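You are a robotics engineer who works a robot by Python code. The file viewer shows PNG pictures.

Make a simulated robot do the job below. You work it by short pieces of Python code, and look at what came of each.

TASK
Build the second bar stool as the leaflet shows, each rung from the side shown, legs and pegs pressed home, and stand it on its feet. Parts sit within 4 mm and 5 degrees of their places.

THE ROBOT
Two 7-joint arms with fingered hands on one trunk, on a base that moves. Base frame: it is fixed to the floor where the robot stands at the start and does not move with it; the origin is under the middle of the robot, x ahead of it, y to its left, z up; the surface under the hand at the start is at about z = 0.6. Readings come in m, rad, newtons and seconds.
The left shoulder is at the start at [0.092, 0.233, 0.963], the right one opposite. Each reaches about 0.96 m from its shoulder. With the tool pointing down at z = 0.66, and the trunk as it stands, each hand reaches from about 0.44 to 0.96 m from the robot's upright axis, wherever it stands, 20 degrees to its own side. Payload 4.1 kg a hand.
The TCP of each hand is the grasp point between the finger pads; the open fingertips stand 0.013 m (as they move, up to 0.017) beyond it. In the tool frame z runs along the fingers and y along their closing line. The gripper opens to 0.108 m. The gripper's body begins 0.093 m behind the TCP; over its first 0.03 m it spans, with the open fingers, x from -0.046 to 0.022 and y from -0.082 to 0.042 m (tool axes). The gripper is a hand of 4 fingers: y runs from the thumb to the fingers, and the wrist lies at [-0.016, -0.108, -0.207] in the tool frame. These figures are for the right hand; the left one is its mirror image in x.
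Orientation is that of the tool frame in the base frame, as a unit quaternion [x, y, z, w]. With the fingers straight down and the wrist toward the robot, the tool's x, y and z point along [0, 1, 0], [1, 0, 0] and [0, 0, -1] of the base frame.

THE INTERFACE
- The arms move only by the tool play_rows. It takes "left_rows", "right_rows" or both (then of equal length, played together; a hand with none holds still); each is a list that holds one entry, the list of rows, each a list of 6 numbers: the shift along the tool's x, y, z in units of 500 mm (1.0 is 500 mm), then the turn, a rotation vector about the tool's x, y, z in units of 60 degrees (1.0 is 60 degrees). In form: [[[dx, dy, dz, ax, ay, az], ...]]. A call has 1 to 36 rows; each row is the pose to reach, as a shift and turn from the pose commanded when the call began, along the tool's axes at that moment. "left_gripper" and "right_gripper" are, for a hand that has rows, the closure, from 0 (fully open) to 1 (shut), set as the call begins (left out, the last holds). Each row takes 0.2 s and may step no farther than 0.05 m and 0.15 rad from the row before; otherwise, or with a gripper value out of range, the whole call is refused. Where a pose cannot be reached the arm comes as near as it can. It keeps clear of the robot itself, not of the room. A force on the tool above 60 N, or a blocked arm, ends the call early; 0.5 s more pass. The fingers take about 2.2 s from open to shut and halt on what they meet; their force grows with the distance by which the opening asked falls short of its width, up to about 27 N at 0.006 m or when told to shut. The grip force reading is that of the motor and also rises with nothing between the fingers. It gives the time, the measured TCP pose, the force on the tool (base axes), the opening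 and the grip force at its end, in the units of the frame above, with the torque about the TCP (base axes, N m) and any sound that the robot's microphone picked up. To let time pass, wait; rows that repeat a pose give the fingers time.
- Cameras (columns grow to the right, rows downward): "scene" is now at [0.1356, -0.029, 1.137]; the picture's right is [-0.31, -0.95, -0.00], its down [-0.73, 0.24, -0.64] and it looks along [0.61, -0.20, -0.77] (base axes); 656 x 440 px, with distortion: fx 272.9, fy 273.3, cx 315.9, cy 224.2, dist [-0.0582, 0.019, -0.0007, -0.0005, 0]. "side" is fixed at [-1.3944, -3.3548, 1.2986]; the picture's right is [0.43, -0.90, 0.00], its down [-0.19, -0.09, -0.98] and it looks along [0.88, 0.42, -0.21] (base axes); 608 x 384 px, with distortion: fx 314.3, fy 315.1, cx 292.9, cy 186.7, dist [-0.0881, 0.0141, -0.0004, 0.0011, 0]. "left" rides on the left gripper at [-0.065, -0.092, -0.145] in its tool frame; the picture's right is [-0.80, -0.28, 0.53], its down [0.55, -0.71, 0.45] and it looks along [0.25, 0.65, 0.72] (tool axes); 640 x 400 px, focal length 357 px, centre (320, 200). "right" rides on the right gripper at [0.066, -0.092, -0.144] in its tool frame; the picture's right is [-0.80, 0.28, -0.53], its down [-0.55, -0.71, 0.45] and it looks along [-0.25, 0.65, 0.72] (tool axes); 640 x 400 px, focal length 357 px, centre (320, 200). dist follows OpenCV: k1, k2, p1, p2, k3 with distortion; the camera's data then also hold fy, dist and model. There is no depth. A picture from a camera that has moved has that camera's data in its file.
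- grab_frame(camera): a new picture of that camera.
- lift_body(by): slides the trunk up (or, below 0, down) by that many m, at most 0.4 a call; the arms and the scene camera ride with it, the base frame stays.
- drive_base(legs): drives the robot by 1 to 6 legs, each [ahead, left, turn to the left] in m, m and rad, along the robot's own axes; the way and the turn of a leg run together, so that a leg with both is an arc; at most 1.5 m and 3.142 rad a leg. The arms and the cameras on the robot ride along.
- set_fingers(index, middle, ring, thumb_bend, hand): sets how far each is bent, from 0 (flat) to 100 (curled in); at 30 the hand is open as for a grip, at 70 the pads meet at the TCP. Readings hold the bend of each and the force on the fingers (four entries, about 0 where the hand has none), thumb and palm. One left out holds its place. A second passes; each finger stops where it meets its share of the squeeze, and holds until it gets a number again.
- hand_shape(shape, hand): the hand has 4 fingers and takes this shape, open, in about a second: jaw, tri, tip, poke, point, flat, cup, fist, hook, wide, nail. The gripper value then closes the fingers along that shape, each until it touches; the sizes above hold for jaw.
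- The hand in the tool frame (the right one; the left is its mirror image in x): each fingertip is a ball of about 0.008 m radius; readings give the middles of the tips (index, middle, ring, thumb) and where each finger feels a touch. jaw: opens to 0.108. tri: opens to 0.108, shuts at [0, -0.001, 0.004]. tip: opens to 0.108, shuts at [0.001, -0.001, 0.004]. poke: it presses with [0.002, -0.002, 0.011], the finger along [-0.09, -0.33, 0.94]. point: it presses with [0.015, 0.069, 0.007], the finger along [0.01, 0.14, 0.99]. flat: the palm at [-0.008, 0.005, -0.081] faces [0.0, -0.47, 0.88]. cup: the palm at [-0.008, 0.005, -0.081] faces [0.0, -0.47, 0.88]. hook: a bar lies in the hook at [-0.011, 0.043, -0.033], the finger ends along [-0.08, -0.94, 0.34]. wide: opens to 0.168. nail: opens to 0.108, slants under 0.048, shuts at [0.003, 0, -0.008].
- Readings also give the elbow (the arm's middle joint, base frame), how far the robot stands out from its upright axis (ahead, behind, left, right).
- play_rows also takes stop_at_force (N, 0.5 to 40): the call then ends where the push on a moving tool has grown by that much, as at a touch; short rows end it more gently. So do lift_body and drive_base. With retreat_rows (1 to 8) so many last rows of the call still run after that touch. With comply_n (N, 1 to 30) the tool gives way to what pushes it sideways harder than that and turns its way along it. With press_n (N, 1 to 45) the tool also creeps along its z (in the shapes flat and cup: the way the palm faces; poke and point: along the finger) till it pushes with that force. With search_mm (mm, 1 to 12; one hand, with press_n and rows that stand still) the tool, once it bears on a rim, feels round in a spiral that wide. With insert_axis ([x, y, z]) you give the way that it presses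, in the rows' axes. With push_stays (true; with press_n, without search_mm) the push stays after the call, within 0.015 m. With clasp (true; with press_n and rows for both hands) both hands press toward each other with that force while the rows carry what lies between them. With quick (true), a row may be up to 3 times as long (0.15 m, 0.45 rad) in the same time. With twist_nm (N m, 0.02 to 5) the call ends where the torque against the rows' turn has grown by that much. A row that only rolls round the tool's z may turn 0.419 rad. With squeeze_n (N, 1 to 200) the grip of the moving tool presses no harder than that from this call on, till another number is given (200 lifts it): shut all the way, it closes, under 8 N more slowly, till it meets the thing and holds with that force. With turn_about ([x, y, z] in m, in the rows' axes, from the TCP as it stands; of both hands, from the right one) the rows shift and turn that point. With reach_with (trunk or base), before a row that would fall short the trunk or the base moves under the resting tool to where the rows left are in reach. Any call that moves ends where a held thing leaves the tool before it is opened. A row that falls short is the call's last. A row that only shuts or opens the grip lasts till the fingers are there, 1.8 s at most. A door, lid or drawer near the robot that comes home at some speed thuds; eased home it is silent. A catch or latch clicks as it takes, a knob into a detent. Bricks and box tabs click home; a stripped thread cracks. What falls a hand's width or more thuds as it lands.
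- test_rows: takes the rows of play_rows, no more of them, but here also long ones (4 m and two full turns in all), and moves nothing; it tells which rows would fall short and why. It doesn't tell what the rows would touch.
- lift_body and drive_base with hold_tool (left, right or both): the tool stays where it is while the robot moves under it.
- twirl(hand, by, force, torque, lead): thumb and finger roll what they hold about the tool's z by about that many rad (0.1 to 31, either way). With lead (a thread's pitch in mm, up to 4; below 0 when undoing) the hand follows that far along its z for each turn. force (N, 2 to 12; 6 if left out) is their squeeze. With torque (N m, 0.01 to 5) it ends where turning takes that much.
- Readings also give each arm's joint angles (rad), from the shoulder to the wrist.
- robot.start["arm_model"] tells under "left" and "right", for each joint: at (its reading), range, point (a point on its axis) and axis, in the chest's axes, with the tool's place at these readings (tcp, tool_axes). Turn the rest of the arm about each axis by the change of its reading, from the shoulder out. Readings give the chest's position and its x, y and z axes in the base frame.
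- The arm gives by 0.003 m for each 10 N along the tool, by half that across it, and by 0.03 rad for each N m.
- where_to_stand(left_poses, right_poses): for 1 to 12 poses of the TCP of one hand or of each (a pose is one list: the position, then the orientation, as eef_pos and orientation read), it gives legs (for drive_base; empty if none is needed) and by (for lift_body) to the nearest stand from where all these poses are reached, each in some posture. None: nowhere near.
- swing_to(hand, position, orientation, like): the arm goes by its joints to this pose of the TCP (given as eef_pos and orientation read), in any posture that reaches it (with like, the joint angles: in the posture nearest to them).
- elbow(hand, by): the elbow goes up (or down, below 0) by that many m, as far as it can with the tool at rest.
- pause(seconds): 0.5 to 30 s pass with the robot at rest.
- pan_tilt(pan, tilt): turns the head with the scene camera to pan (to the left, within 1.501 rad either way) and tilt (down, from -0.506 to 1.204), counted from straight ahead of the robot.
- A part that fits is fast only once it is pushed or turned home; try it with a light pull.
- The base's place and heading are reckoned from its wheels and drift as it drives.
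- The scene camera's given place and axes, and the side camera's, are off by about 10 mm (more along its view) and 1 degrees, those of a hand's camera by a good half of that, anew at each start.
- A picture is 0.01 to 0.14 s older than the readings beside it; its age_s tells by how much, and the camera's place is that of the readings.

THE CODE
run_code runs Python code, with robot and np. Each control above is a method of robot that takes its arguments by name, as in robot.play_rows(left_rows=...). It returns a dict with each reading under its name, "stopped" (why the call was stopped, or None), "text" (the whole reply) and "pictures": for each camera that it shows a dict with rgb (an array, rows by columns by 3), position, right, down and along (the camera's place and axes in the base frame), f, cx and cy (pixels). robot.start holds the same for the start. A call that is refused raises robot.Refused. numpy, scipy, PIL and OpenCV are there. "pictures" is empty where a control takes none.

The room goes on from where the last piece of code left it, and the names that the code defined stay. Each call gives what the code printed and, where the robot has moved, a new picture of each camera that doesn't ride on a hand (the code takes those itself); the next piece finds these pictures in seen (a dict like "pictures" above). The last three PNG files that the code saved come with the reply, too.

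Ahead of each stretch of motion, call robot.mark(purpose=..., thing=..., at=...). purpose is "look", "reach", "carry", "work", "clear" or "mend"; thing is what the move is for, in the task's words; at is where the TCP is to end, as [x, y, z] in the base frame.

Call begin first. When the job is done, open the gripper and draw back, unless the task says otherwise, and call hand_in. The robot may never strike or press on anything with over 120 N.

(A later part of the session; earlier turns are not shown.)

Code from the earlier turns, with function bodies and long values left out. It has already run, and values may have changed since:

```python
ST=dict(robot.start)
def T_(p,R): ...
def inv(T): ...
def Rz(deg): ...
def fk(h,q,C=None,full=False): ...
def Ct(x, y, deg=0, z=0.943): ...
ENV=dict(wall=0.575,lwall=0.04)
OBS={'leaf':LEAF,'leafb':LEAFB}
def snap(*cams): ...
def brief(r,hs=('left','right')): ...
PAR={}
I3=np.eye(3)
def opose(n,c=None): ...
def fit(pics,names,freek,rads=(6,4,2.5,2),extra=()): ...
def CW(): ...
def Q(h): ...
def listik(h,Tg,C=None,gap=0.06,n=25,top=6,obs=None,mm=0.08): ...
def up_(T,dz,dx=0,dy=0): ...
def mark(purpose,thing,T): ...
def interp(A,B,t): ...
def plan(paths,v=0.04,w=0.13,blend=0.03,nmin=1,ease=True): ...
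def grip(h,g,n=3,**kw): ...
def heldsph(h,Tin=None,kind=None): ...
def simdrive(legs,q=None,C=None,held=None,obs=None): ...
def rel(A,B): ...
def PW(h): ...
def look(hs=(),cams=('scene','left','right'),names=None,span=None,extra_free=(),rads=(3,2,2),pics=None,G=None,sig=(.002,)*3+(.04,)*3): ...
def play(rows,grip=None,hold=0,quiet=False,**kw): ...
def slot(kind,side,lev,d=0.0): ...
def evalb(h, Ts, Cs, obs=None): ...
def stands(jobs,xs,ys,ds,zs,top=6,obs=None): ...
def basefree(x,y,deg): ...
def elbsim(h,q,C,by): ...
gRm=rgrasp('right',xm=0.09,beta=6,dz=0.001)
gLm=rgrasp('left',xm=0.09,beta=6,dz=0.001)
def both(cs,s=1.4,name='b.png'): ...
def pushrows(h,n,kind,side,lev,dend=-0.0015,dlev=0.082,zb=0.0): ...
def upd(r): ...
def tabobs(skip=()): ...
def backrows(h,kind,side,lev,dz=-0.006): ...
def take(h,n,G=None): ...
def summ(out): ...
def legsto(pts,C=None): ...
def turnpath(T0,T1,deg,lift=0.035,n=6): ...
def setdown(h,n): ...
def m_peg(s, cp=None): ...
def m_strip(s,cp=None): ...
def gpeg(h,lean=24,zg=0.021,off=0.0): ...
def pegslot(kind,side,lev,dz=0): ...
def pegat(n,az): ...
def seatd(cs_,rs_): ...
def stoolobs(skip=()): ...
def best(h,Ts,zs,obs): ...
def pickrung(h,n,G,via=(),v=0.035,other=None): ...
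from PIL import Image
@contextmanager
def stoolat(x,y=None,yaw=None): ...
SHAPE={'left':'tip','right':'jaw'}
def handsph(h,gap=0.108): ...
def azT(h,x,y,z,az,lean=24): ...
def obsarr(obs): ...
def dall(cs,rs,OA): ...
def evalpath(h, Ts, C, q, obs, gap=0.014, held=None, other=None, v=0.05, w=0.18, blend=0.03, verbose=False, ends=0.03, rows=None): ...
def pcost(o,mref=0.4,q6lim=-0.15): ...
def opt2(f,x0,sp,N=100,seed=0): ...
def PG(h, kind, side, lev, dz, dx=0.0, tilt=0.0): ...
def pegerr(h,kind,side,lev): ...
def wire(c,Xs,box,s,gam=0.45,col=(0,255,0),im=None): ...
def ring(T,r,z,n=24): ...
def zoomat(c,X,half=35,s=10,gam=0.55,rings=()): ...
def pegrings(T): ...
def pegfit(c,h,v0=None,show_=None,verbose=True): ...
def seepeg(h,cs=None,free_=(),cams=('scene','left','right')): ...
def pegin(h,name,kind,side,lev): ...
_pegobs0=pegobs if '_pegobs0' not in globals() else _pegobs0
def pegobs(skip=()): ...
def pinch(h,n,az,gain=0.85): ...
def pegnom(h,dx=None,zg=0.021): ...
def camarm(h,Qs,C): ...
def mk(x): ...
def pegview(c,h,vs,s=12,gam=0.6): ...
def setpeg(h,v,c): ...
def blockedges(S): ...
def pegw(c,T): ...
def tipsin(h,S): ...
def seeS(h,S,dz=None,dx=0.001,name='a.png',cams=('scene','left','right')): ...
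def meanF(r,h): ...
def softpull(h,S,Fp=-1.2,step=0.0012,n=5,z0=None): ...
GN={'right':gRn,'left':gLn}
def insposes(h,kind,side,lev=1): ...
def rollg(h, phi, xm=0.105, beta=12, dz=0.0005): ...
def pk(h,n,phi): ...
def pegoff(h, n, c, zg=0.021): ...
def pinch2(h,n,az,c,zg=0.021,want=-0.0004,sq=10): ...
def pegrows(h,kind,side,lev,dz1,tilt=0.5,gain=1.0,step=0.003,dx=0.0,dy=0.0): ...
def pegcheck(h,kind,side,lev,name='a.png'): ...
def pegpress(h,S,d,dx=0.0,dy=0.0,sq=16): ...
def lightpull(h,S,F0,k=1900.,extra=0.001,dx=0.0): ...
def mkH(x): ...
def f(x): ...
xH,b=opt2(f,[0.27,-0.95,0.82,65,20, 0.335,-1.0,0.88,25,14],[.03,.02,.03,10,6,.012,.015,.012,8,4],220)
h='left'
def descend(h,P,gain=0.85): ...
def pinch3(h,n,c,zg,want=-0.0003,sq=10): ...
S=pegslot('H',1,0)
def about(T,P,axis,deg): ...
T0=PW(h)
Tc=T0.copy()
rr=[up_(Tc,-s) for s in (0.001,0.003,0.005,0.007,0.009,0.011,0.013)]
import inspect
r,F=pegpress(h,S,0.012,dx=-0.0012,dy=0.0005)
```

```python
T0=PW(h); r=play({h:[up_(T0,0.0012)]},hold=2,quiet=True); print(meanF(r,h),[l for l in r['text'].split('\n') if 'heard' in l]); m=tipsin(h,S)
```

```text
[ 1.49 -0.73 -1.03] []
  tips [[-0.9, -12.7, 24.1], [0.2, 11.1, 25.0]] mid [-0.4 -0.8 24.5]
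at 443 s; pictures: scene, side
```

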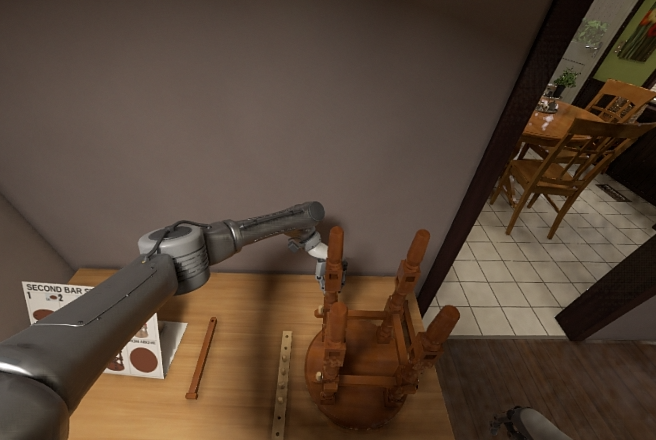

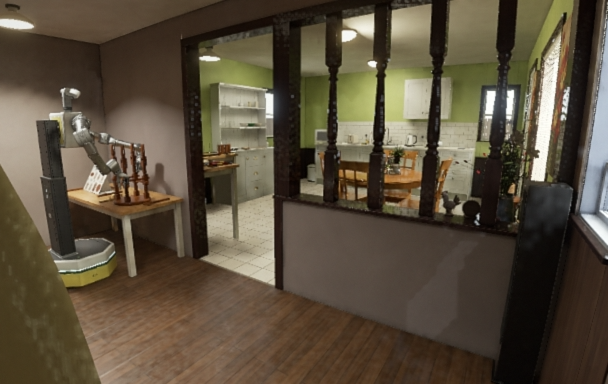

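```python
pegin('left','PH+0','H',1,0)
T0=PW(h); T1=up_(T0,0.022); T1[:3,3]+=S[:3,0]*0.005
mark('clear','peg',T1)
r=play({h:[T0,T0,interp(T0,T1,0.3),interp(T0,T1,0.7),T1]},{h:0.78})
cs=snap('scene','left'); fit(cs,None,['dPH+0'],(3,2,2)); print(PAR['dPH+0']*1000)
c=cs[1]; Image.fromarray(np.hstack([zoomat(c,S[:3,3]+[0,0,0.02],60,5,0.5),zoomat(c,S[:3,3]+[0,0,0.02],60,5,0.5,pegw(c,S))])).save('a.png')
print(xH)
```

```text
t 445.0 stopped: None base [0.0081, -0.622, -0.168] chest z 1.3196
  left [0.5906, -0.7743, 0.8784] F [0.2, 0.3, 0.0] M [0.01, 0.0, 0.0] gap 0.0263 grip 0.1 ff [0.1, 0.0, 0.1, 0.0, 0.0, 0.0] q [1.155, 0.288, -1.229, 0.951, 2.014, -1.196, -0.813]
  err left [-1.2  0.6  0.6 -1.9 -0.1  0.4]
[]
pics [(368, 'scene'), (369, 'left')]
median resid 0.30 px 1543
[-0.8235  0.0156  1.5546]
[ 0.2845 -0.9419  0.732  67.9719 17.8242  0.3624 -1.0244  0.9187 40.8426 16.242 ]
at 445 s; pictures: scene, side, a.png
```

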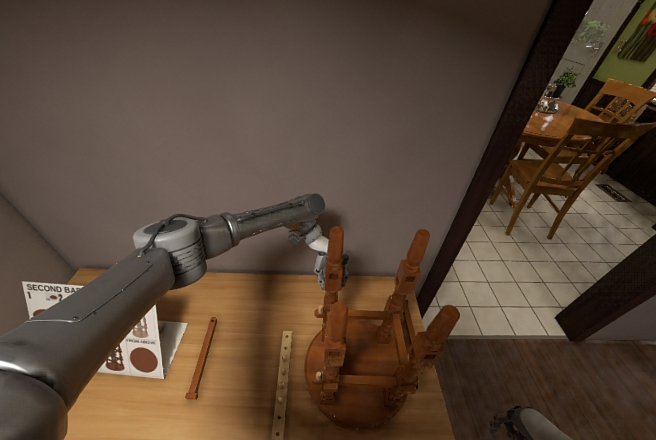

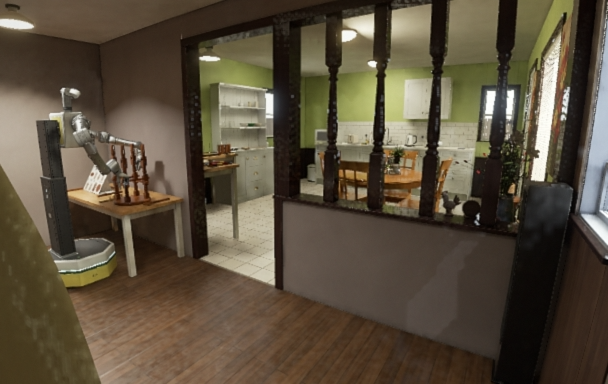

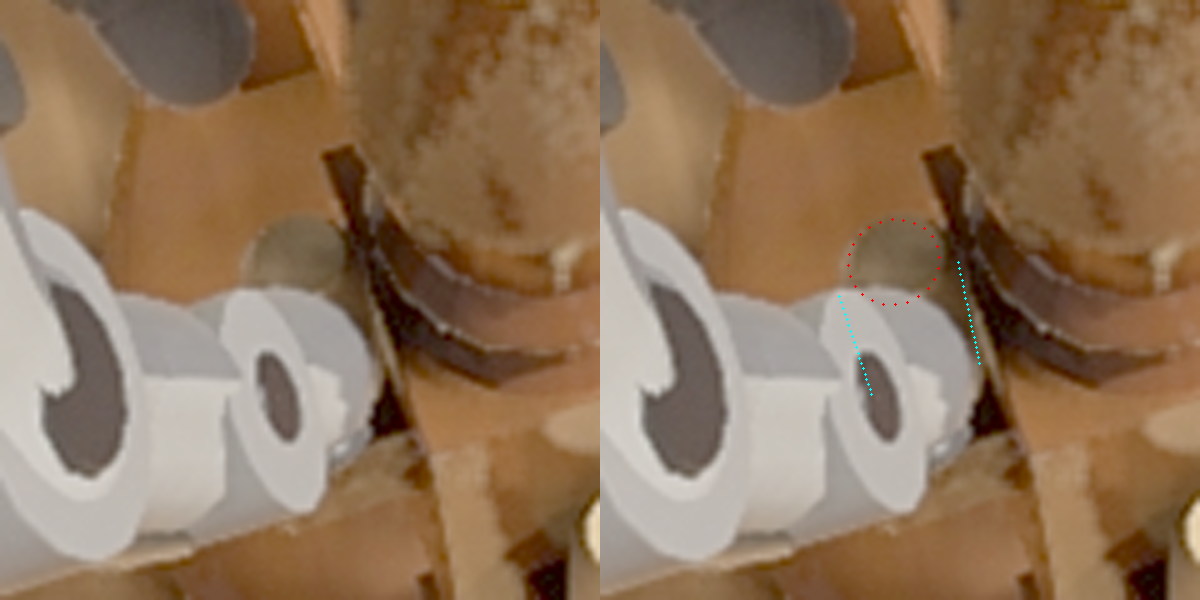

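```python
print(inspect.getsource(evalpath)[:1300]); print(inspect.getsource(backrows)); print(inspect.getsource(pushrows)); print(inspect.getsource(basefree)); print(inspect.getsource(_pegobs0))
print(OBS.keys(), ENV)
for n in('r1','r4','r7','r8'): print(n,opose(n)[:3,3],np.degrees(np.arctan2(opose(n)[1,0],opose(n)[0,0])).round(1),opose(n)[:3,2])
for k,s in(('H',-1),('H',1),('L',-1),('L',1)): print(k,s,slot(k,s,1)[:3,3],slot(k,s,1)[:3,0])
print(GN['right'],inv(GN['right']),gRm)
```

```text
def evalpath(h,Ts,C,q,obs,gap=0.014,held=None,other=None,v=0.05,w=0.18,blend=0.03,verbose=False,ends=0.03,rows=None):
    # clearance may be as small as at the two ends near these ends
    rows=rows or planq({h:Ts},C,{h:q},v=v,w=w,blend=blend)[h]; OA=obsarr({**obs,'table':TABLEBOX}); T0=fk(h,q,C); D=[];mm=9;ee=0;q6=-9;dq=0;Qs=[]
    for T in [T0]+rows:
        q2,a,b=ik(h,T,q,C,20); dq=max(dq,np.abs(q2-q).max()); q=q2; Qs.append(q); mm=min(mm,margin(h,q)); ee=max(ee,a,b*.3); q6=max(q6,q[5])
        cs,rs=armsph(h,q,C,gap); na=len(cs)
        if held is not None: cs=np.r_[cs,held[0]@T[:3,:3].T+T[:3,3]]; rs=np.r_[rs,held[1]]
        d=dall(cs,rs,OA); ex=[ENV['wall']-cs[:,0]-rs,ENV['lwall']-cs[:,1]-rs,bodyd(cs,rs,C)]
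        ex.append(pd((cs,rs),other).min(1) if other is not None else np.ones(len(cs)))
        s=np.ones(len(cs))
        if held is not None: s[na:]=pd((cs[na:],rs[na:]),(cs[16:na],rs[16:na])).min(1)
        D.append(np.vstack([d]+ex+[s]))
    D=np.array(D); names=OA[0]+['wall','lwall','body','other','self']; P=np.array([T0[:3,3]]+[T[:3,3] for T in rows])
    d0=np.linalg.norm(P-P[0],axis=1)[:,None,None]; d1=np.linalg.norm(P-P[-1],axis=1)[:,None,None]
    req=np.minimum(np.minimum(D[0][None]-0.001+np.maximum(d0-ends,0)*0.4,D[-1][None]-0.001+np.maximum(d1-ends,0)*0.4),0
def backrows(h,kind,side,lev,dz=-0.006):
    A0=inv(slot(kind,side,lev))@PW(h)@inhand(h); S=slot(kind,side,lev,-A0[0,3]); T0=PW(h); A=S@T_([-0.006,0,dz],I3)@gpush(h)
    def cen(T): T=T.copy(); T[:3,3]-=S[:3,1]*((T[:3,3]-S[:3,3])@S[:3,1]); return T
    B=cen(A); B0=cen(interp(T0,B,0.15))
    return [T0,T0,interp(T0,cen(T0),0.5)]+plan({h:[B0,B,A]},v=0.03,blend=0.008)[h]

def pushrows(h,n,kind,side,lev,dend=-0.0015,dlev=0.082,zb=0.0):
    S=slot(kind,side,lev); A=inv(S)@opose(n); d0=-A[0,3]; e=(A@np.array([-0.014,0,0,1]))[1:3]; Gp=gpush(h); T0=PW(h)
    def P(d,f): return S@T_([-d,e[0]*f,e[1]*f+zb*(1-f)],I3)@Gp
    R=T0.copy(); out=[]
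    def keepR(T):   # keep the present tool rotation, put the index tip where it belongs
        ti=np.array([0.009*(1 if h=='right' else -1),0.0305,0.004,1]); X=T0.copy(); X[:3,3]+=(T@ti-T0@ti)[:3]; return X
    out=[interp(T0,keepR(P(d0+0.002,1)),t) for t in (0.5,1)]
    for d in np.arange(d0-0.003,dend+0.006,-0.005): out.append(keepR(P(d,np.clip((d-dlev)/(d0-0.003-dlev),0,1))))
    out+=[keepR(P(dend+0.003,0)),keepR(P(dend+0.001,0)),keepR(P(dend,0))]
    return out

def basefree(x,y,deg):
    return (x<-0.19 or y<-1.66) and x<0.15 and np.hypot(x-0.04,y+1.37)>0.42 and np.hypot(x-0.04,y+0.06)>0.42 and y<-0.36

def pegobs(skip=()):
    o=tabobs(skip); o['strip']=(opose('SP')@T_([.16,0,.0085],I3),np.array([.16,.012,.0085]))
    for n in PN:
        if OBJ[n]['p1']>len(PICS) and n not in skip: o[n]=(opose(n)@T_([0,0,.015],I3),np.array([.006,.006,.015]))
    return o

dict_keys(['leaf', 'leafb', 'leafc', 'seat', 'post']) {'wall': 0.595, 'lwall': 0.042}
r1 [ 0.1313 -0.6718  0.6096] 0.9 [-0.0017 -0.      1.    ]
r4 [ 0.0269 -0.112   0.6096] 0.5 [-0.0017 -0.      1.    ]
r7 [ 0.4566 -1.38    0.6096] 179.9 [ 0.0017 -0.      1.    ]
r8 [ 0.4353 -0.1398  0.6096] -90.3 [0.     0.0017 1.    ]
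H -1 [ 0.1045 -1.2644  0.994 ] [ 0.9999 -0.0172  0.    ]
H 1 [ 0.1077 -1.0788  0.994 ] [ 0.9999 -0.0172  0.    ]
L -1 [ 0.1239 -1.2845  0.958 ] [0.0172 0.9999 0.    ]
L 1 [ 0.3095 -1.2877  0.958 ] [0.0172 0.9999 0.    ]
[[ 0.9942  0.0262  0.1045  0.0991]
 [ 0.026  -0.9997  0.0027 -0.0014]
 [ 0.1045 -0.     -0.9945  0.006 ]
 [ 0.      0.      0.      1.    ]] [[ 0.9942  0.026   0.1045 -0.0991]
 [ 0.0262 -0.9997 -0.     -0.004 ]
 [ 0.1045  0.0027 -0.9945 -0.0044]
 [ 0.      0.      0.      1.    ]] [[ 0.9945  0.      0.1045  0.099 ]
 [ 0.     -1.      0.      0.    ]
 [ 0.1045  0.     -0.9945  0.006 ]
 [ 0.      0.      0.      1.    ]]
at 445 s; pictures: none, as the robot has not moved
```

```python
import time
SHAPE_old=dict(SHAPE); SHAPE['left']=SHAPE['right']='jaw'
t0=time.time()
ob=stoolobs()
GL1=opose('r1')@gLm
print('left picks r1'); G,QQ=stands([('left',[GL1,up_(GL1,0.08)])],[-0.2,-0.25,-0.33],[-1.15,-1.037,-0.9,-0.8],[0,15,30,45,60],[1.12,1.22,1.32],top=8,obs=ob)
s,q=evalb('left',[GL1,up_(GL1,0.08)],[CW()],ob); print('here',s,q.round(2))
print('left H-1'); G,QQ=stands([('left',insposes('left','H',-1))],[-0.5,-0.4,-0.3,-0.2],[-2.0,-1.9,-1.8,-1.7],[15,30,45,60],[1.42],top=5,obs=ob)
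print('left H+1'); G,QQ=stands([('left',insposes('left','H',1))],[-0.5,-0.4,-0.3,-0.2],[-1.9,-1.8,-1.7,-1.6,-1.5],[15,30,45,60],[1.42],top=5,obs=ob)
print(time.time()-t0)
```

```text
left picks r1
[-0.33 -1.15  0.    1.32] [0.52 0.64]
[-0.33 -1.04  0.    1.32] [0.6  0.52]
[-0.33 -1.15  0.    1.22] [0.59 0.5 ]
[-0.25 -1.04  0.    1.32] [0.57 0.47]
[-0.33 -1.15 30.    1.12] [0.59 0.45]
[-0.33 -1.15 15.    1.22] [0.63 0.45]
[-0.33 -1.04 30.    1.22] [0.44 0.46]
[-0.25 -1.04 15.    1.32] [0.61 0.42]
here [[0.5722 0.4667]] [[[ 0.17  0.39 -0.75  1.19 -0.13 -1.43  2.38]
  [ 0.04  0.16 -0.29  1.43 -0.48 -1.54  1.96]]]
left H-1
[-0.5  -2.   15.    1.42] [0.82 0.8  0.7  0.87]
[-0.4  -2.   15.    1.42] [0.7  0.8  0.66 0.74]
[-0.4  -2.   30.    1.42] [0.77 0.93 0.76 0.82]
[-0.2  -2.   45.    1.42] [0.69 0.88 0.64 0.81]
[-0.2  -2.   60.    1.42] [0.86 0.9  0.79 0.86]
left H+1
[-0.5  -1.8  15.    1.42] [0.79 0.84 0.67 0.84]
[-0.4  -1.8  30.    1.42] [0.74 0.9  0.73 0.78]
[-0.4  -1.8  15.    1.42] [0.67 0.77 0.63 0.72]
[-0.4  -1.9  15.    1.42] [0.95 0.85 0.89 0.9 ]
[-0.2  -1.9  60.    1.42] [1.01 0.62 1.05 0.84]
4.180179119110107
at 445 s; pictures: none, as the robot has not moved
```

```python
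xs=[-0.5,-0.42,-0.34,-0.26,-0.18,-0.1,0.0]; ys=[-2.1,-2.02,-1.94,-1.86,-1.78]; ds=[20,30,40,50,60,70]
G7=opose('r7')@gRm
Gs=[(x,y,d) for x in xs for y in ys for d in ds if basefree(x,y,d)]
def best(h,Ts,zs,Gs=Gs,ob=ob):
    out=[]
    for z in zs:
        s,q=evalb(h,Ts,[Ct(*g,z) for g in Gs],ob); out.append(s.min(1))
    return np.array(out)
t0=time.time()
sHm=best('left',insposes('left','H',-1),[1.42])[0]; sHp=best('left',insposes('left','H',1),[1.42])[0]
sLm=best('right',insposes('right','L',-1),[1.42])[0]; sLp=best('right',insposes('right','L',1),[1.42])[0]
s7=best('right',[G7,up_(G7,0.08)],[1.12,1.22,1.32,1.42])
print(time.time()-t0)
sc=np.minimum(np.minimum(sHm,np.maximum(sLm,sLp)),s7.max(0))
for i in np.argsort(-sc)[:12]: print(Gs[i],'H-%.2f H+%.2f L-%.2f L+%.2f'%(sHm[i],sHp[i],sLm[i],sLp[i]),'r7',s7[:,i].round(2))
print()
sc=np.minimum(sHm,np.maximum(sLm,sLp))
for i in np.argsort(-sc)[:10]: print(Gs[i],'H-%.2f H+%.2f L-%.2f L+%.2f'%(sHm[i],sHp[i],sLm[i],sLp[i]),'r7',s7[:,i].round(2))
print()
sc=np.minimum(np.minimum(sHp,np.maximum(sLm,sLp)),s7.max(0))
for i in np.argsort(-sc)[:10]: print(Gs[i],'H-%.2f H+%.2f L-%.2f L+%.2f'%(sHm[i],sHp[i],sLm[i],sLp[i]),'r7',s7[:,i].round(2))
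```

```text
30.28281331062317
(-0.26, -1.94, 70) H-0.57 H+-1.00 L-0.22 L+0.47 r7 [ 0.78 -1.   -1.   -1.  ]
(-0.34, -1.86, 60) H-0.62 H+-1.00 L-0.32 L+0.63 r7 [ 0.47 -1.   -1.   -1.  ]
(-0.26, -1.86, 50) H-0.47 H+0.84 L-0.19 L+0.51 r7 [ 0.67 -1.   -1.   -1.  ]
(-0.34, -1.78, 60) H-0.45 H+0.48 L-0.30 L+0.58 r7 [ 0.87  0.33 -1.   -1.  ]
(-0.26, -1.86, 60) H-0.54 H+0.54 L-0.16 L+0.45 r7 [ 0.93  0.47 -1.   -1.  ]
(-0.26, -1.94, 60) H-0.72 H+-1.00 L-0.24 L+0.45 r7 [ 0.46 -1.   -1.   -1.  ]
(-0.26, -1.78, 60) H-0.43 H+0.79 L-0.21 L+0.44 r7 [ 0.88  0.87 -1.   -1.  ]
(-0.26, -1.78, 70) H-0.49 H+0.53 L-0.19 L+0.43 r7 [ 0.78  0.99  0.47 -1.  ]
(-0.18, -1.94, 60) H-0.62 H+0.41 L-0.12 L+0.42 r7 [ 0.86  0.31 -1.   -1.  ]
(-0.26, -1.86, 70) H-0.60 H+-1.00 L-0.20 L+0.42 r7 [ 0.97  0.75 -1.   -1.  ]
(-0.34, -1.78, 50) H-0.41 H+0.74 L-0.29 L+0.63 r7 [ 0.62 -1.   -1.   -1.  ]
(-0.18, -1.86, 50) H-0.38 H+0.77 L-0.07 L+0.38 r7 [ 0.99  0.59 -1.   -1.  ]

(-0.34, -1.86, 60) H-0.62 H+-1.00 L-0.32 L+0.63 r7 [ 0.47 -1.   -1.   -1.  ]
(-0.42, -1.86, 50) H-0.59 H+-1.00 L-0.48 L+-1.00 r7 [-1. -1. -1. -1.]
(-0.26, -1.94, 70) H-0.57 H+-1.00 L-0.22 L+0.47 r7 [ 0.78 -1.   -1.   -1.  ]
(-0.26, -1.86, 50) H-0.47 H+0.84 L-0.19 L+0.51 r7 [ 0.67 -1.   -1.   -1.  ]
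(-0.5, -1.78, 40) H-0.46 H+-1.00 L-0.60 L+-1.00 r7 [-1. -1. -1. -1.]
(-0.34, -1.78, 60) H-0.45 H+0.48 L-0.30 L+0.58 r7 [ 0.87  0.33 -1.   -1.  ]
(-0.26, -1.86, 60) H-0.54 H+0.54 L-0.16 L+0.45 r7 [ 0.93  0.47 -1.   -1.  ]
(-0.42, -1.78, 50) H-0.45 H+0.05 L-0.46 L+0.66 r7 [-1. -1. -1. -1.]
(-0.26, -1.94, 60) H-0.72 H+-1.00 L-0.24 L+0.45 r7 [ 0.46 -1.   -1.   -1.  ]
(-0.26, -1.78, 60) H-0.43 H+0.79 L-0.21 L+0.44 r7 [ 0.88  0.87 -1.   -1.  ]

(-0.34, -1.78, 50) H-0.41 H+0.74 L-0.29 L+0.63 r7 [ 0.62 -1.   -1.   -1.  ]
(-0.26, -1.78, 40) H-0.32 H+0.59 L-0.16 L+0.52 r7 [ 0.79 -1.   -1.   -1.  ]
(-0.26, -1.86, 50) H-0.47 H+0.84 L-0.19 L+0.51 r7 [ 0.67 -1.   -1.   -1.  ]
(-0.26, -1.78, 50) H-0.33 H+0.67 L-0.16 L+0.48 r7 [ 1.02  0.64 -1.   -1.  ]
(-0.34, -1.78, 60) H-0.45 H+0.48 L-0.30 L+0.58 r7 [ 0.87  0.33 -1.   -1.  ]
(-0.26, -1.86, 60) H-0.54 H+0.54 L-0.16 L+0.45 r7 [ 0.93  0.47 -1.   -1.  ]
(-0.26, -1.78, 60) H-0.43 H+0.79 L-0.21 L+0.44 r7 [ 0.88  0.87 -1.   -1.  ]
(-0.26, -1.78, 70) H-0.49 H+0.53 L-0.19 L+0.43 r7 [ 0.78  0.99  0.47 -1.  ]
(-0.18, -1.94, 60) H-0.62 H+0.41 L-0.12 L+0.42 r7 [ 0.86  0.31 -1.   -1.  ]
(-0.26, -1.78, 30) H-0.23 H+0.53 L-0.23 L+0.40 r7 [ 0.4 -1.  -1.  -1. ]
at 445 s; pictures: none, as the robot has not moved
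```

```python
xs=[-0.7,-0.6,-0.5,-0.42]; ys=[-1.8,-1.7,-1.6,-1.5,-1.4,-1.3]; ds=[0,10,20,30,40,50]
Gs2=[(x,y,d) for x in xs for y in ys for d in ds if basefree(x,y,d)]
sHp2=best('left',insposes('left','H',1),[1.42],Gs2)[0]; sLm2=best('right',insposes('right','L',-1),[1.42],Gs2)[0]
sc=np.minimum(sHp2,sLm2)
for i in np.argsort(-sc)[:14]: print(Gs2[i],'H+%.2f L-%.2f'%(sHp2[i],sLm2[i]))
xs=[-0.34,-0.3,-0.26]; ys=[-1.88,-1.84,-1.8]; ds=[54,60,66]
Gs3=[(x,y,d) for x in xs for y in ys for d in ds]
a=best('left',insposes('left','H',-1),[1.42],Gs3)[0]; b=best('right',insposes('right','L',1),[1.42],Gs3)[0]; c_=best('right',[G7,up_(G7,0.08)],[1.12,1.17,1.22],Gs3)
for i in np.argsort(-np.minimum(a,b))[:14]: print(Gs3[i],'H-%.2f L+%.2f'%(a[i],b[i]),c_[:,i].round(2))
```

```text
(-0.5, -1.7, 30) H+0.54 L-0.64
(-0.42, -1.7, 30) H+0.53 L-0.51
(-0.42, -1.8, 40) H+0.59 L-0.48
(-0.42, -1.7, 40) H+0.54 L-0.47
(-0.5, -1.6, 40) H+0.47 L-0.52
(-0.42, -1.7, 50) H+0.62 L-0.43
(-0.42, -1.6, 30) H+0.41 L-0.46
(-0.42, -1.7, 20) H+0.50 L-0.40
(-0.5, -1.6, 20) H+0.40 L-0.69
(-0.42, -1.6, 40) H+0.40 L-0.44
(-0.6, -1.6, 20) H+0.39 L-0.63
(-0.5, -1.7, 20) H+0.55 L-0.38
(-0.5, -1.7, 40) H+0.37 L-0.60
(-0.5, -1.6, 30) H+0.37 L-0.62
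(-0.34, -1.88, 60) H-0.62 L+0.63 [ 0.25 -1.   -1.  ]
(-0.34, -1.84, 60) H-0.59 L+0.62 [ 0.6   0.24 -1.  ]
(-0.3, -1.88, 54) H-0.57 L+0.56 [ 0.39 -1.   -1.  ]
(-0.34, -1.84, 54) H-0.55 L+0.63 [ 0.36 -1.   -1.  ]
(-0.3, -1.88, 60) H-0.65 L+0.54 [ 0.64  0.32 -1.  ]
(-0.3, -1.88, 66) H-0.58 L+0.54 [ 0.79  0.57 -1.  ]
(-0.3, -1.84, 60) H-0.57 L+0.53 [0.84 0.63 0.22]
(-0.3, -1.8, 66) H-0.52 L+0.50 [0.98 0.93 0.72]
(-0.34, -1.8, 60) H-0.50 L+0.58 [ 0.8   0.58 -1.  ]
(-0.26, -1.88, 54) H-0.51 L+0.50 [ 0.68  0.41 -1.  ]
(-0.3, -1.84, 66) H-0.58 L+0.49 [0.96 0.78 0.51]
(-0.3, -1.84, 54) H-0.49 L+0.54 [ 0.69  0.41 -1.  ]
(-0.3, -1.8, 60) H-0.49 L+0.52 [0.99 0.82 0.57]
(-0.26, -1.84, 54) H-0.48 L+0.47 [0.89 0.69 0.37]
at 445 s; pictures: none, as the robot has not moved
```

```python
SHAPE.update(SHAPE_old); print(SHAPE)
C=CW(); ob=pegobs(); GL1=opose('r1')@gLm; T0=PW('left')
def mk(x): return [up_(T0,0.008,0.008,0.012),azT('left',*x[0:5]),azT('left',*x[5:10]),up_(GL1,0.085),up_(GL1,0.055)]
x0=[0.362,-1.024,0.919,41,16, 0.29,-0.82,0.84,110,8]
def f(x): return pcost(evalpath('left',mk(x),C,Q('left'),ob,gap=0.026),0.45,-0.3)
print(f(x0)); o=evalpath('left',mk(x0),C,Q('left'),ob,gap=0.026,verbose=True)
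xr1,b=opt2(f,x0,[.015,.015,.015,8,4,.04,.04,.04,15,6],70); print(xr1,b); o=evalpath('left',mk(xr1),C,Q('left'),ob,gap=0.026,verbose=True); print(o['Qs'][::3].round(2))
```

```text
{'left': 'tip', 'right': 'tip'}
-0.9266359105890043
  l n20 m0.34 e0.0001 q6max-0.45 dq0.52 slack0.001 [ 0.27  0.62 -1.02  1.48  0.13 -1.6   2.57] {'L+1+1': (0.0, 0, 0), 'PH+0': (0.011, 3, 0)}
[  0.3995  -0.9817   0.9193  39.8604  19.7347   0.4855  -0.6894   0.8298 103.5196   3.4159] -0.5017737814940008
  l n21 m0.37 e0.0001 q6max-0.42 dq0.33 slack0.001 [ 0.31  0.65 -1.09  1.49  0.19 -1.6   2.63] {'L+1+1': (0.0, 0, 0), 'PH+0': (0.011, 3, 0)}
[[ 1.16  0.29 -1.23  0.95  2.01 -1.2  -0.81]
 [ 1.13  0.57 -1.3   1.32  1.92 -0.86 -0.41]
 [ 1.17  0.83 -1.57  1.6   1.41 -0.43  0.43]
 [ 0.96  0.92 -1.46  1.55  0.76 -0.55  1.11]
 [ 0.8   0.88 -1.32  1.38  0.46 -0.79  1.5 ]
 [ 0.58  0.84 -1.21  1.56  0.23 -1.22  2.02]
 [ 0.4   0.75 -1.13  1.61  0.19 -1.56  2.42]
 [ 0.31  0.65 -1.09  1.49  0.19 -1.6   2.63]]
at 445 s; pictures: none, as the robot has not moved
```

```python
def plen(Ts,T0): P=np.array([T0[:3,3]]+[T[:3,3] for T in Ts]); return np.linalg.norm(np.diff(P,axis=0),axis=1).sum()
def f(x): Ts=mk(x); return pcost(evalpath('left',Ts,C,Q('left'),ob,gap=0.026,v=0.045,w=0.14),0.35,-0.3)-1.0*plen(Ts,T0)
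xr1,b=opt2(f,[0.39,-0.99,0.919,41,18,0.38,-0.76,0.83,103,5],[.015,.015,.015,8,4,.04,.04,.04,15,6],60); print(xr1,b)
o=evalpath('left',mk(xr1),C,Q('left'),ob,gap=0.026,v=0.045,w=0.14,verbose=True)
assert o['slack']>-0.001 and o['m']>0.3 and o['dq']<0.4
rows=plan({'left':mk(xr1)},v=0.045,w=0.14); mark('reach','rung',up_(GL1,0.055)); r=play(rows)
r=upd(robot.hand_shape(shape='jaw',hand='left')); SHAPE['left']='jaw'; brief(r,('left',))
cs=snap('scene','left'); sd=fit(cs,None,['r1'],(3,2,2)); print(PAR['r1'],sd['r1'],opose('r1')[:3,3]); both(cs)
```

```text
[ 0.4084 -0.9952  0.9145 37.7038 15.3968  0.3283 -0.7749  0.7811 72.166  -0.8226] -0.9158599064943722
  l n27 m0.35 e0.0001 q6max-0.44 dq0.34 slack0.001 [ 0.15  0.47 -0.76  1.43 -0.08 -1.6   2.36] {'L+1+1': (0.0, 0, 0), 'PH+0': (0.011, 3, 0)}
t 451.2 stopped: None base [0.0081, -0.622, -0.168] chest z 1.3202
  left [0.5455, -0.3441, 0.6708] F [-0.3, 0.9, -1.0] M [0.02, 0.0, 0.0] gap 0.0263 grip 0.0 ff [0.1, 0.0, 0.1, 0.0, 0.0, 0.0] q [0.134, 0.445, -0.707, 1.422, -0.12, -1.593, 2.318]
  err left [ 0.6 -0.6 -0.1 -0.5 -0.   2.7]
[]
t 452.1 stopped: None base [0.0081, -0.622, -0.168] chest z 1.3202
  left [0.5454, -0.3441, 0.6709] F [-0.9, 0.9, 0.3] M [0.03, 0.02, -0.01] gap 0.1008 grip 0.1 ff [0.1, 0.1, 0.0, 0.0, 0.0, 0.0] q [0.134, 0.447, -0.707, 1.422, -0.12, -1.593, 2.318]
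pics [(370, 'scene'), (371, 'left')]
median resid 0.22 px 998
[ 0.1296 -0.6723  0.0093] [0.0005 0.0006 0.0016] [ 0.1296 -0.6723  0.6096]
at 452 s; pictures: scene, side, b.png
```

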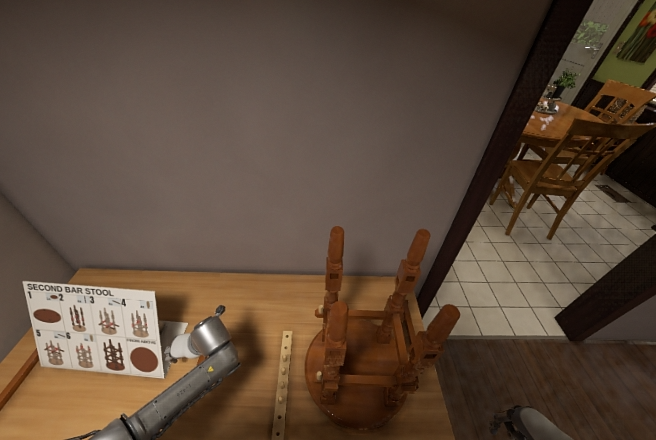

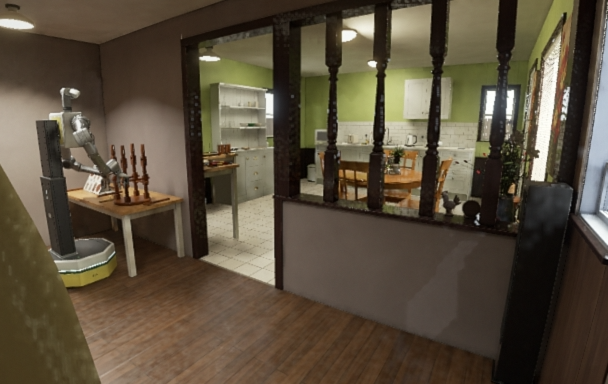

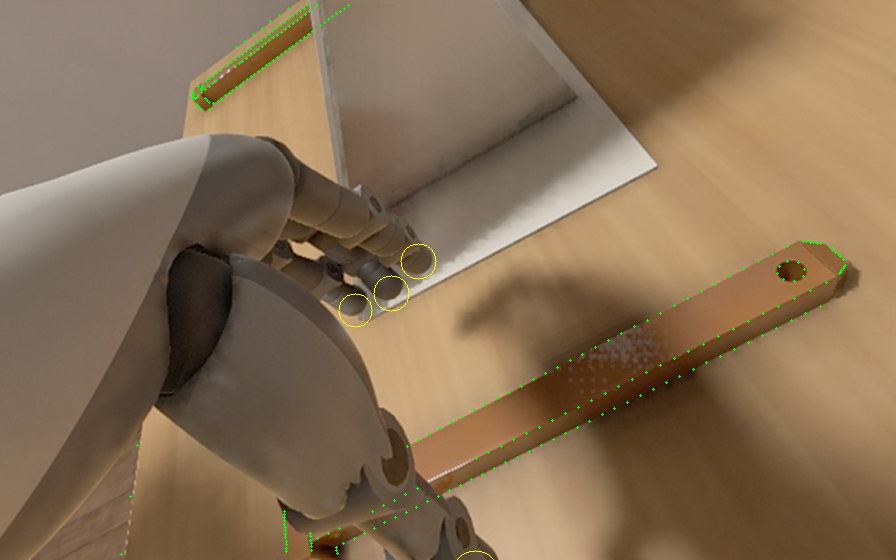

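```python
GL1=opose('r1')@gLm; mark('reach','rung',GL1)
rows=plan({'left':[up_(GL1,0.02),GL1]},v=0.015,blend=0.008); r=play(rows,{'left':0.4},squeeze_n=200)
cs=snap('scene','left'); sd=fit(cs,None,['r1'],(3,2,2)); print(rel(opose('r1')@gLm,PW('left')),ST['left_ft_force']); both(cs)
```

```text
t 453.8 stopped: None base [0.0081, -0.622, -0.168] chest z 1.32
  left [0.5464, -0.3491, 0.6145] F [1.1, 1.0, 0.9] M [0.07, -0.01, 0.0] gap 0.064 grip 0.1 ff [0.0, 1.3, 0.1, 0.0, 0.0, 0.2] q [0.171, 0.387, -0.756, 1.196, -0.129, -1.429, 2.391]
  err left [-2.8  3.   1.2  7.   6.7 -4.8]
[]
pics [(372, 'scene'), (373, 'left')]
median resid 0.23 px 1018
[-1.6  -2.14  0.85  0.22 -0.23 -0.26] [1.1, 1.0, 0.9]
at 454 s; pictures: scene, side, b.png
```

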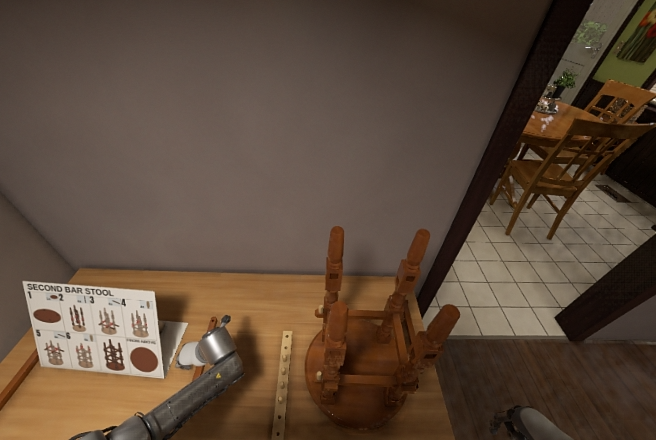

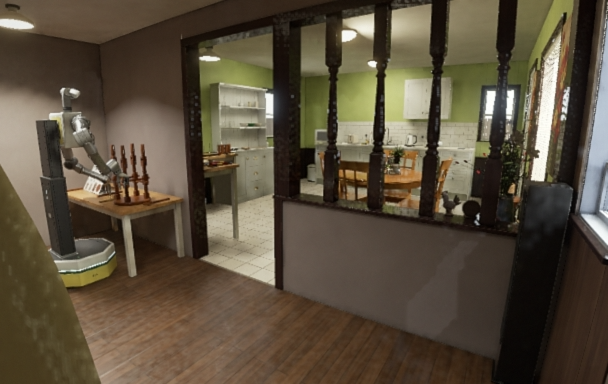

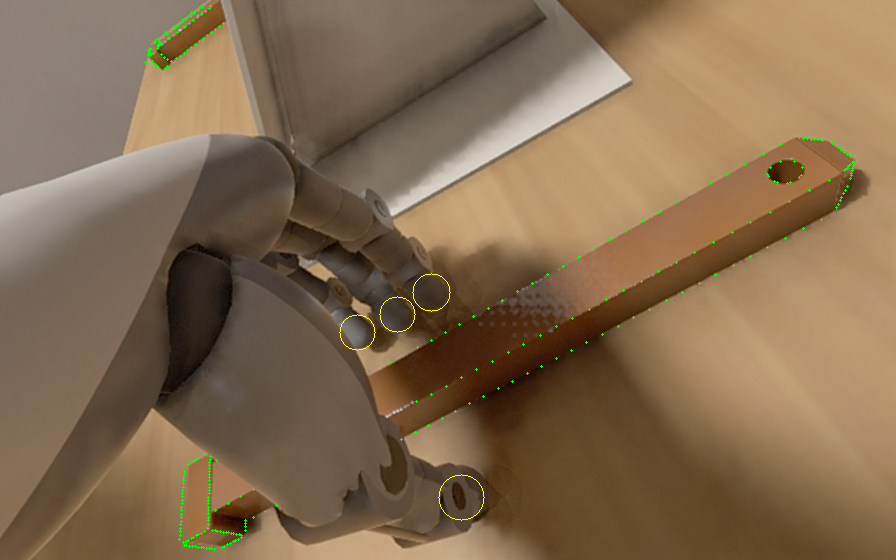

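```python
r=grip('left',1.0,4,squeeze_n=200); take('left','r1')
C=CW(); C1=(-0.30,-1.82,63)
def rungpose(h,C,x,y,zr,hd): return C@T_([x,y,zr],Rz(hd))@T_([0,0,0],GN[h][:3,:3])
TA=rungpose('left',C,0.45,0.27,-0.50,-30)
Ts=[up_(PW('left'),0.05),TA]
o=evalpath('left',Ts,C,Q('left'),tabobs(),gap=0.02,held=heldsph('left'),v=0.04,w=0.13,verbose=True)
legs=legsto([(-0.44,-1.25,18),(-0.43,-1.6,48),C1]); 
simdrive(legs,{'left':o['q'],'right':Q('right')},obs=tabobs())
```

```text
t 457.1 stopped: None base [0.0081, -0.622, -0.168] chest z 1.32
  left [0.5459, -0.3488, 0.615] F [-0.7, -0.4, 0.3] M [-0.05, -0.02, -0.04] gap 0.0108 grip 27.6 ff [14.1, 6.1, 4.4, 0.0, 25.3, 0.0] q [0.173, 0.386, -0.756, 1.194, -0.129, -1.433, 2.391]
  tips [[-0.0107, 0.0105, 0.0043], [0.0098, 0.0115, 0.0035], [0.0265, 0.0106, 0.001], [0.001, -0.0197, 0.0033]] ['left_mean force: [0.03, 0.17, 0.8]', 'left_touch: [[-0.0113, 0.005, 0.0032], [0.0096, 0.0063, 0.0049], [0.0272, 0.0055, 0.0012], [0.0004, -0.0149, 0.0031]]', 'right_mean force: [-0.03, 0.02, 0.07]']
  l n8 m0.21 e0.0000 q6max-1.43 dq0.15 slack0.001 [ 0.09  0.61 -0.87  2.06 -0.19 -1.8   1.95] {'table': (-0.008, 36, 0)}
  min dist to table legs 0.441
  drive [[-0.221 -0.18   0.312]
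 [-0.184 -0.302  0.524]
 [-0.108 -0.232  0.262]] {}
at 457 s; pictures: scene, side
```

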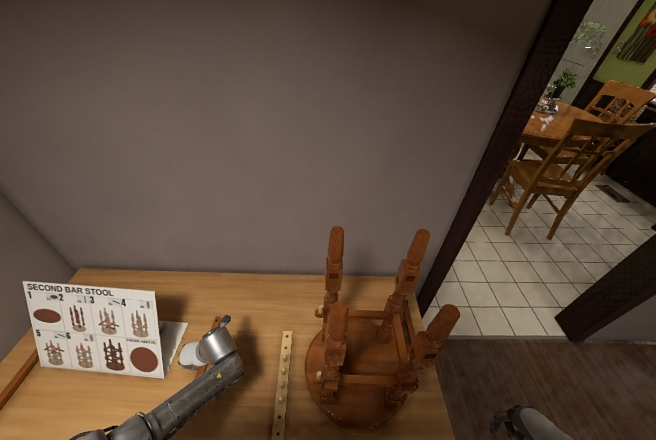

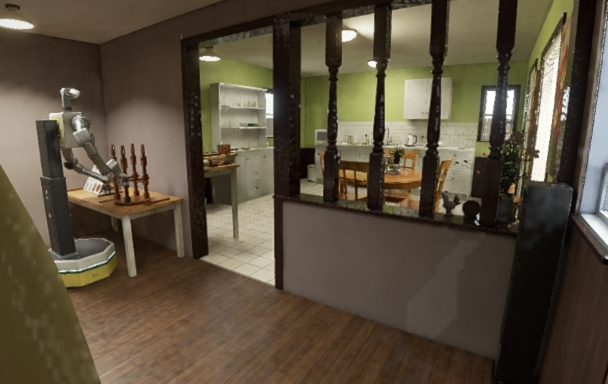

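```python
def insseq(h,kind,side,C,q,lev=1,obs=None,verbose=True):
    P=insposes(h,kind,side,lev); obs=obs or stoolobs(); out=[]
    for nm,Ts,gap in(('in',[P[1]],0.02),('back',[P[2]],0.045),('push',[P[3]],0.045)):
        o=evalpath(h,Ts,C,q,obs,gap=gap,v=0.03,w=0.13,verbose=verbose); q=o['q']; out.append(o)
    return out
TA=rungpose('left',C,0.50,0.27,-0.52,-30); Ts=[up_(PW('left'),0.05),TA]
o=evalpath('left',Ts,C,Q('left'),tabobs(),gap=0.02,held=heldsph('left'),v=0.04,w=0.13,verbose=True); qA=o['q']
simdrive(legs,{'left':qA,'right':Q('right')},obs=tabobs())
Ch=Ct(*C1,1.42); Cl=Ct(*C1,1.2)
print('left to H-1'); P=insposes('left','H',-1)
o=evalpath('left',[P[0]@T_([0,0,0],I3)],Ch,qA,stoolobs(),gap=0.02,held=heldsph('left'),v=0.04,w=0.13,verbose=True); _=insseq('left','H',-1,Ch,o['q'])
print('right to r7'); G7=opose('r7')@gRm
print(fk('right',Q('right'),Cl)[:3,3],G7[:3,3]); 
o=evalpath('right',[up_(G7,0.1),up_(G7,0.055)],Cl,Q('right'),tabobs(),gap=0.03,v=0.04,w=0.13,verbose=True); print(o['Qs'][::3].round(2))
qs=listik('right',G7,Cl,obs=stoolobs())
qs=listik('right',insposes('right','L',1)[0],Ch,obs=stoolobs())
```

```text
l n8 m0.29 e0.0002 q6max-1.43 dq0.14 slack0.001 [ 0.18  0.57 -0.85  1.9  -0.13 -1.71  1.94] {'table': (-0.008, 36, 0)}
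  drive [[-0.221 -0.18   0.312]
 [-0.184 -0.302  0.524]
 [-0.108 -0.232  0.262]] {}
left to H-1
  l n9 m0.27 e0.0001 q6max-1.67 dq0.06 slack0.001 [ 0.62  0.33 -1.01  1.75  0.05 -1.67  1.59] {'L-1-1': (0.013, 53, 9)}
  l n6 m0.33 e0.0000 q6max-1.56 dq0.10 slack0.001 [ 0.83  0.06 -1.05  1.31  0.1  -1.56  1.64] {'L-1-1': (0.014, 0, 6)}
  l n7 m0.41 e0.0001 q6max-1.56 dq0.12 slack0.001 [ 0.51  0.34 -1.01  1.86 -0.04 -1.58  1.71] {'L-1-1': (0.016, 0, 0)}
  l n6 m0.43 e0.0002 q6max-1.50 dq0.10 slack0.001 [ 0.72  0.07 -1.05  1.44 -0.01 -1.5   1.77] {'L-1-1': (0.011, 0, 6)}
right to r7
[ 0.1811 -1.7863  0.6856] [ 0.3575 -1.3797  0.6157]
  r n14 m0.43 e0.0001 q6max0.24 dq0.19 slack0.010 [ 1.09  0.93 -2.1   1.1   0.68  0.24  1.18] {}
[[-0.72  1.24 -0.47  2.03 -0.36 -0.18  1.41]
 [-0.3   1.37 -0.77  2.   -0.19 -0.23  1.42]
 [ 0.26  1.39 -1.2   1.88  0.09 -0.21  1.31]
 [ 0.78  1.28 -1.62  1.65  0.4  -0.1   1.18]
 [ 1.15  1.01 -2.11  1.24  0.65  0.19  1.2 ]]
   [ 0.76  0.76 -1.49  0.6  -0.36  0.49  1.78] m0.56 {'table': (0.033, 0), 'seat4': (0.039, 4), 'seat5': (0.038, 4), 'L+1-1': (0.04, 6)} elb [ 0.25 -1.73  1.  ]
   [ 0.81  0.78 -1.65  0.65 -0.13  0.44  1.68] m0.62 {'table': (0.033, 0), 'seat4': (0.039, 4), 'seat5': (0.038, 4), 'L+1-1': (0.04, 6)} elb [ 0.25 -1.72  1.02]
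   [ 0.87  0.13  1.28  0.67 -0.06 -1.15 -1.29] m0.53 {'table': (0.033, 0), 'seat4': (0.039, 4), 'seat5': (0.038, 4), 'L+1-1': (0.04, 6)} elb [ 0.12 -1.6   0.97]
   [ 0.55  0.33  0.17  0.87  0.76 -1.05 -0.79] m0.73 {'table': (0.033, 0), 'seat4': (0.039, 4), 'seat5': (0.038, 4), 'L+1-1': (0.04, 6)} elb [ 0.15 -1.7   0.91]
   [ 0.83  0.82 -1.35  0.95  1.98 -0.38 -0.57] m0.89 {'table': (0.033, 0), 'seat4': (0.04, 4), 'seat5': (0.038, 4), 'L+1-1': (0.04, 6)} elb [ 0.27 -1.72  1.04]
   [ 0.62  0.22  0.49  0.82  0.53 -1.13 -0.94] m0.63 {'table': (0.033, 0), 'seat4': (0.04, 4), 'seat5': (0.039, 4), 'L+1-1': (0.04, 6)} elb [ 0.12 -1.67  0.92]
   [ 0.57  0.95 -1.08  1.82  0.36 -1.55  2.17] m0.46 {} elb [ 0.28 -1.82  1.24]
   [ 0.25  0.19 -0.11  1.65 -0.35 -1.58  1.24] m0.43 {} elb [ 0.06 -1.78  1.06]
   [ 0.39  0.77 -0.76  1.77  0.19 -1.63  1.91] m0.38 {} elb [ 0.23 -1.83  1.17]
   [ 0.3   0.59 -0.53  1.73  0.01 -1.65  1.68] m0.35 {} elb [ 0.18 -1.83  1.12]
   [ 0.68  0.99 -0.93  1.64 -2.63  1.49 -1.23] m0.23 {} elb [ 0.3  -1.8   1.28]
   [ 1.56  0.83 -2.34  1.56 -2.14  0.91 -0.55] m0.23 {} elb [ 0.26 -1.62  1.47]
at 457 s; pictures: none, as the robot has not moved
```

```python
SHAPE['right']='jaw'
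PL1=insposes('right','L',1); hs=heldsph('right',inv(GN['right']),'rung')
def rchain(q,verbose=True,mid=None,mid2=None):
    o=evalpath('right',(mid or [])+[up_(G7,0.1),up_(G7,0.055)],Cl,q,tabobs(),gap=0.03,v=0.04,w=0.13,verbose=verbose)
    o1=evalpath('right',[G7],Cl,o['q'],stoolobs(),gap=0.06,verbose=verbose)
    o2=evalpath('right',[up_(G7,0.03,0,-0.01),up_(G7,0.10,0,-0.08)],Cl,o1['q'],stoolobs(),gap=0.02,held=hs,verbose=verbose)
    o3=evalpath('right',(mid2 or [])+[PL1[0]],Ch,o2['q'],stoolobs(),gap=0.02,held=hs,v=0.04,w=0.13,verbose=verbose)
    o4=insseq('right','L',1,Ch,o3['q'],verbose=verbose)
    return o,o1,o2,o3,o4
print('as is'); _=rchain(Q('right'))
for by in(-0.08,-0.15):
    print('elbow',by); qe=elbsim('right',Q('right'),Cl,by); print(qe.round(2)); _=rchain(qe)
SHAPE['right']='tip'
```

```text
as is
  r n14 m0.43 e0.0001 q6max0.24 dq0.19 slack0.010 [ 1.09  0.93 -2.1   1.1   0.68  0.24  1.18] {}
  r n3 m0.44 e0.0001 q6max0.34 dq0.10 slack0.001 [ 0.99  0.79 -2.12  0.87  0.72  0.34  1.17] {'table': (0.002, 1, 3)}
  r n5 m0.44 e0.0001 q6max0.34 dq0.19 slack0.001 [ 1.04  1.21 -1.96  1.46  0.6   0.11  1.08] {'table': (-0.008, 36, 0)}
  r n14 m0.46 e0.0001 q6max0.11 dq0.21 slack0.001 [ 0.59  0.96 -1.1   1.82  0.37 -1.55  2.18] {'L+1-1': (0.012, 53, 14)}
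  r n6 m0.46 e0.0000 q6max-1.47 dq0.10 slack0.001 [ 0.82  0.69 -1.14  1.39  0.45 -1.47  2.07] {'L+1-1': (0.014, 0, 6)}
  r n6 m0.51 e0.0000 q6max-1.47 dq0.13 slack0.001 [ 0.49  0.95 -1.09  1.9   0.21 -1.49  2.35] {'L+1-1': (0.016, 0, 0)}
  r n7 m0.52 e0.0001 q6max-1.43 dq0.08 slack0.001 [ 0.73  0.7  -1.12  1.49  0.3  -1.43  2.25] {'L+1-1': (0.011, 0, 7), 'L-1-1': (0.014, 14, 7)}
elbow -0.08
[-0.8   0.86 -0.1   2.23  0.68 -0.56  0.16]
  r n14 m0.29 e0.0001 q6max-0.56 dq0.17 slack0.010 [ 0.52  0.72 -0.54  1.17  1.2  -0.82 -0.34] {}
  r n3 m0.91 e0.0001 q6max-0.74 dq0.10 slack0.001 [ 0.56  0.63 -0.55  0.94  1.28 -0.74 -0.52] {'table': (0.002, 1, 3)}
  r n5 m0.91 e0.0001 q6max-0.74 dq0.19 slack0.001 [ 0.32  0.92 -0.46  1.52  1.2  -0.86 -0.2 ] {'table': (-0.008, 36, 0)}
  r n14 m0.38 e0.0001 q6max-0.85 dq0.21 slack0.001 [ 0.26  0.36 -0.29  1.69 -0.2  -1.63  1.42] {'L+1-1': (0.012, 53, 14)}
  r n6 m0.38 e0.0000 q6max-1.52 dq0.11 slack0.001 [ 0.57  0.27 -0.35  1.23 -0.19 -1.52  1.51] {'L+1-1': (0.014, 0, 6), 'L-1-1': (0.023, 31, 6)}
  r n6 m0.47 e0.0002 q6max-1.51 dq0.14 slack0.001 [ 0.15  0.32 -0.29  1.78 -0.26 -1.51  1.54] {'L+1-1': (0.016, 0, 0), 'L-1-1': (0.023, 31, 0)}
  r n7 m0.50 e0.0001 q6max-1.43 dq0.08 slack0.001 [ 0.46  0.23 -0.34  1.36 -0.26 -1.43  1.63] {'L+1-1': (0.011, 0, 7), 'L-1-1': (0.014, 14, 7)}
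elbow -0.15
[-0.76  0.55  0.12  2.25  0.85 -0.87 -0.19]
  r n14 m0.26 e0.0000 q6max-0.87 dq0.17 slack0.010 [ 0.48  0.57 -0.24  1.14  1.01 -0.99 -0.45] {}
  r n3 m0.88 e0.0000 q6max-0.88 dq0.10 slack0.001 [ 0.53  0.51 -0.26  0.92  1.07 -0.88 -0.61] {'table': (0.002, 1, 3)}
  r n5 m0.88 e0.0001 q6max-0.88 dq0.19 slack0.001 [ 0.27  0.7  -0.15  1.5   1.03 -1.1  -0.34] {'table': (-0.008, 36, 0)}
  r n14 m0.46 e0.0001 q6max-1.08 dq0.17 slack0.001 [ 0.26  0.13 -0.04  1.64 -0.41 -1.55  1.17] {'L+1-1': (0.012, 53, 14)}
  r n6 m0.46 e0.0000 q6max-1.45 dq0.11 slack0.001 [ 0.56  0.1  -0.09  1.19 -0.42 -1.45  1.33] {'L+1-1': (0.014, 0, 6), 'L-1-1': (0.012, 31, 6)}
  r n6 m0.47 e0.0000 q6max-1.42 dq0.14 slack0.001 [ 0.15  0.07 -0.05  1.75 -0.43 -1.42  1.27] {'L+1-1': (0.016, 0, 0), 'L-1-1': (0.012, 31, 0)}
  r n7 m0.44 e0.0001 q6max-1.35 dq0.08 slack0.001 [ 0.46  0.04 -0.08  1.32 -0.47 -1.35  1.43] {'L+1-1': (0.011, 0, 7), 'L-1-1': (0.014, 14, 7)}
at 457 s; pictures: none, as the robot has not moved
```

```python
Ts=[up_(PW('left'),0.05),TA]; rows=plan({'left':Ts},v=0.035,w=0.11); mark('carry','rung',TA); r=play(rows)
cs=look(('left',),cams=('scene','left'),span=[.003,.003,.003,.03,.05,.05],G={'left':inv(GN['left'])}); both(cs)
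print(ST['left_ft_force'],ST['left_touch'])
```

```text
t 459.4 stopped: None base [0.0081, -0.622, -0.168] chest z 1.32
  left [0.5469, -0.4439, 0.7999] F [-0.3, -0.5, -1.3] M [-0.05, 0.0, -0.01] gap 0.0098 grip 26.5 ff [16.6, 5.3, 4.6, 0.1, 26.6, 0.1] q [0.18, 0.579, -0.859, 1.909, -0.133, -1.712, 1.948]
  err left [-0.   1.3 -0.3  1.2 -0.4  5.7]
[]
pics [(374, 'scene'), (375, 'left')]
median resid 0.24 px 1093
  inhand left change [ 0.4 -0.4 -1.4 25.3 19.7  5.5] sd [0.4 0.1 0.1 7.6 3.7 2.6]
  pic d [array([-0.1,  0.5,  0. ,  0.5, -0.9, -1.4]), array([ 0.2, -0.4, -0.6,  1.4, -2.1,  0.5])]
[-0.3, -0.5, -1.3] [[-0.0086, 0.0073, 0.0037], [0.0106, 0.007, 0.0031], [0.027, 0.0072, -0.0002], [0.0009, -0.013, 0.0032]]
at 459 s; pictures: scene, side, b.png
```

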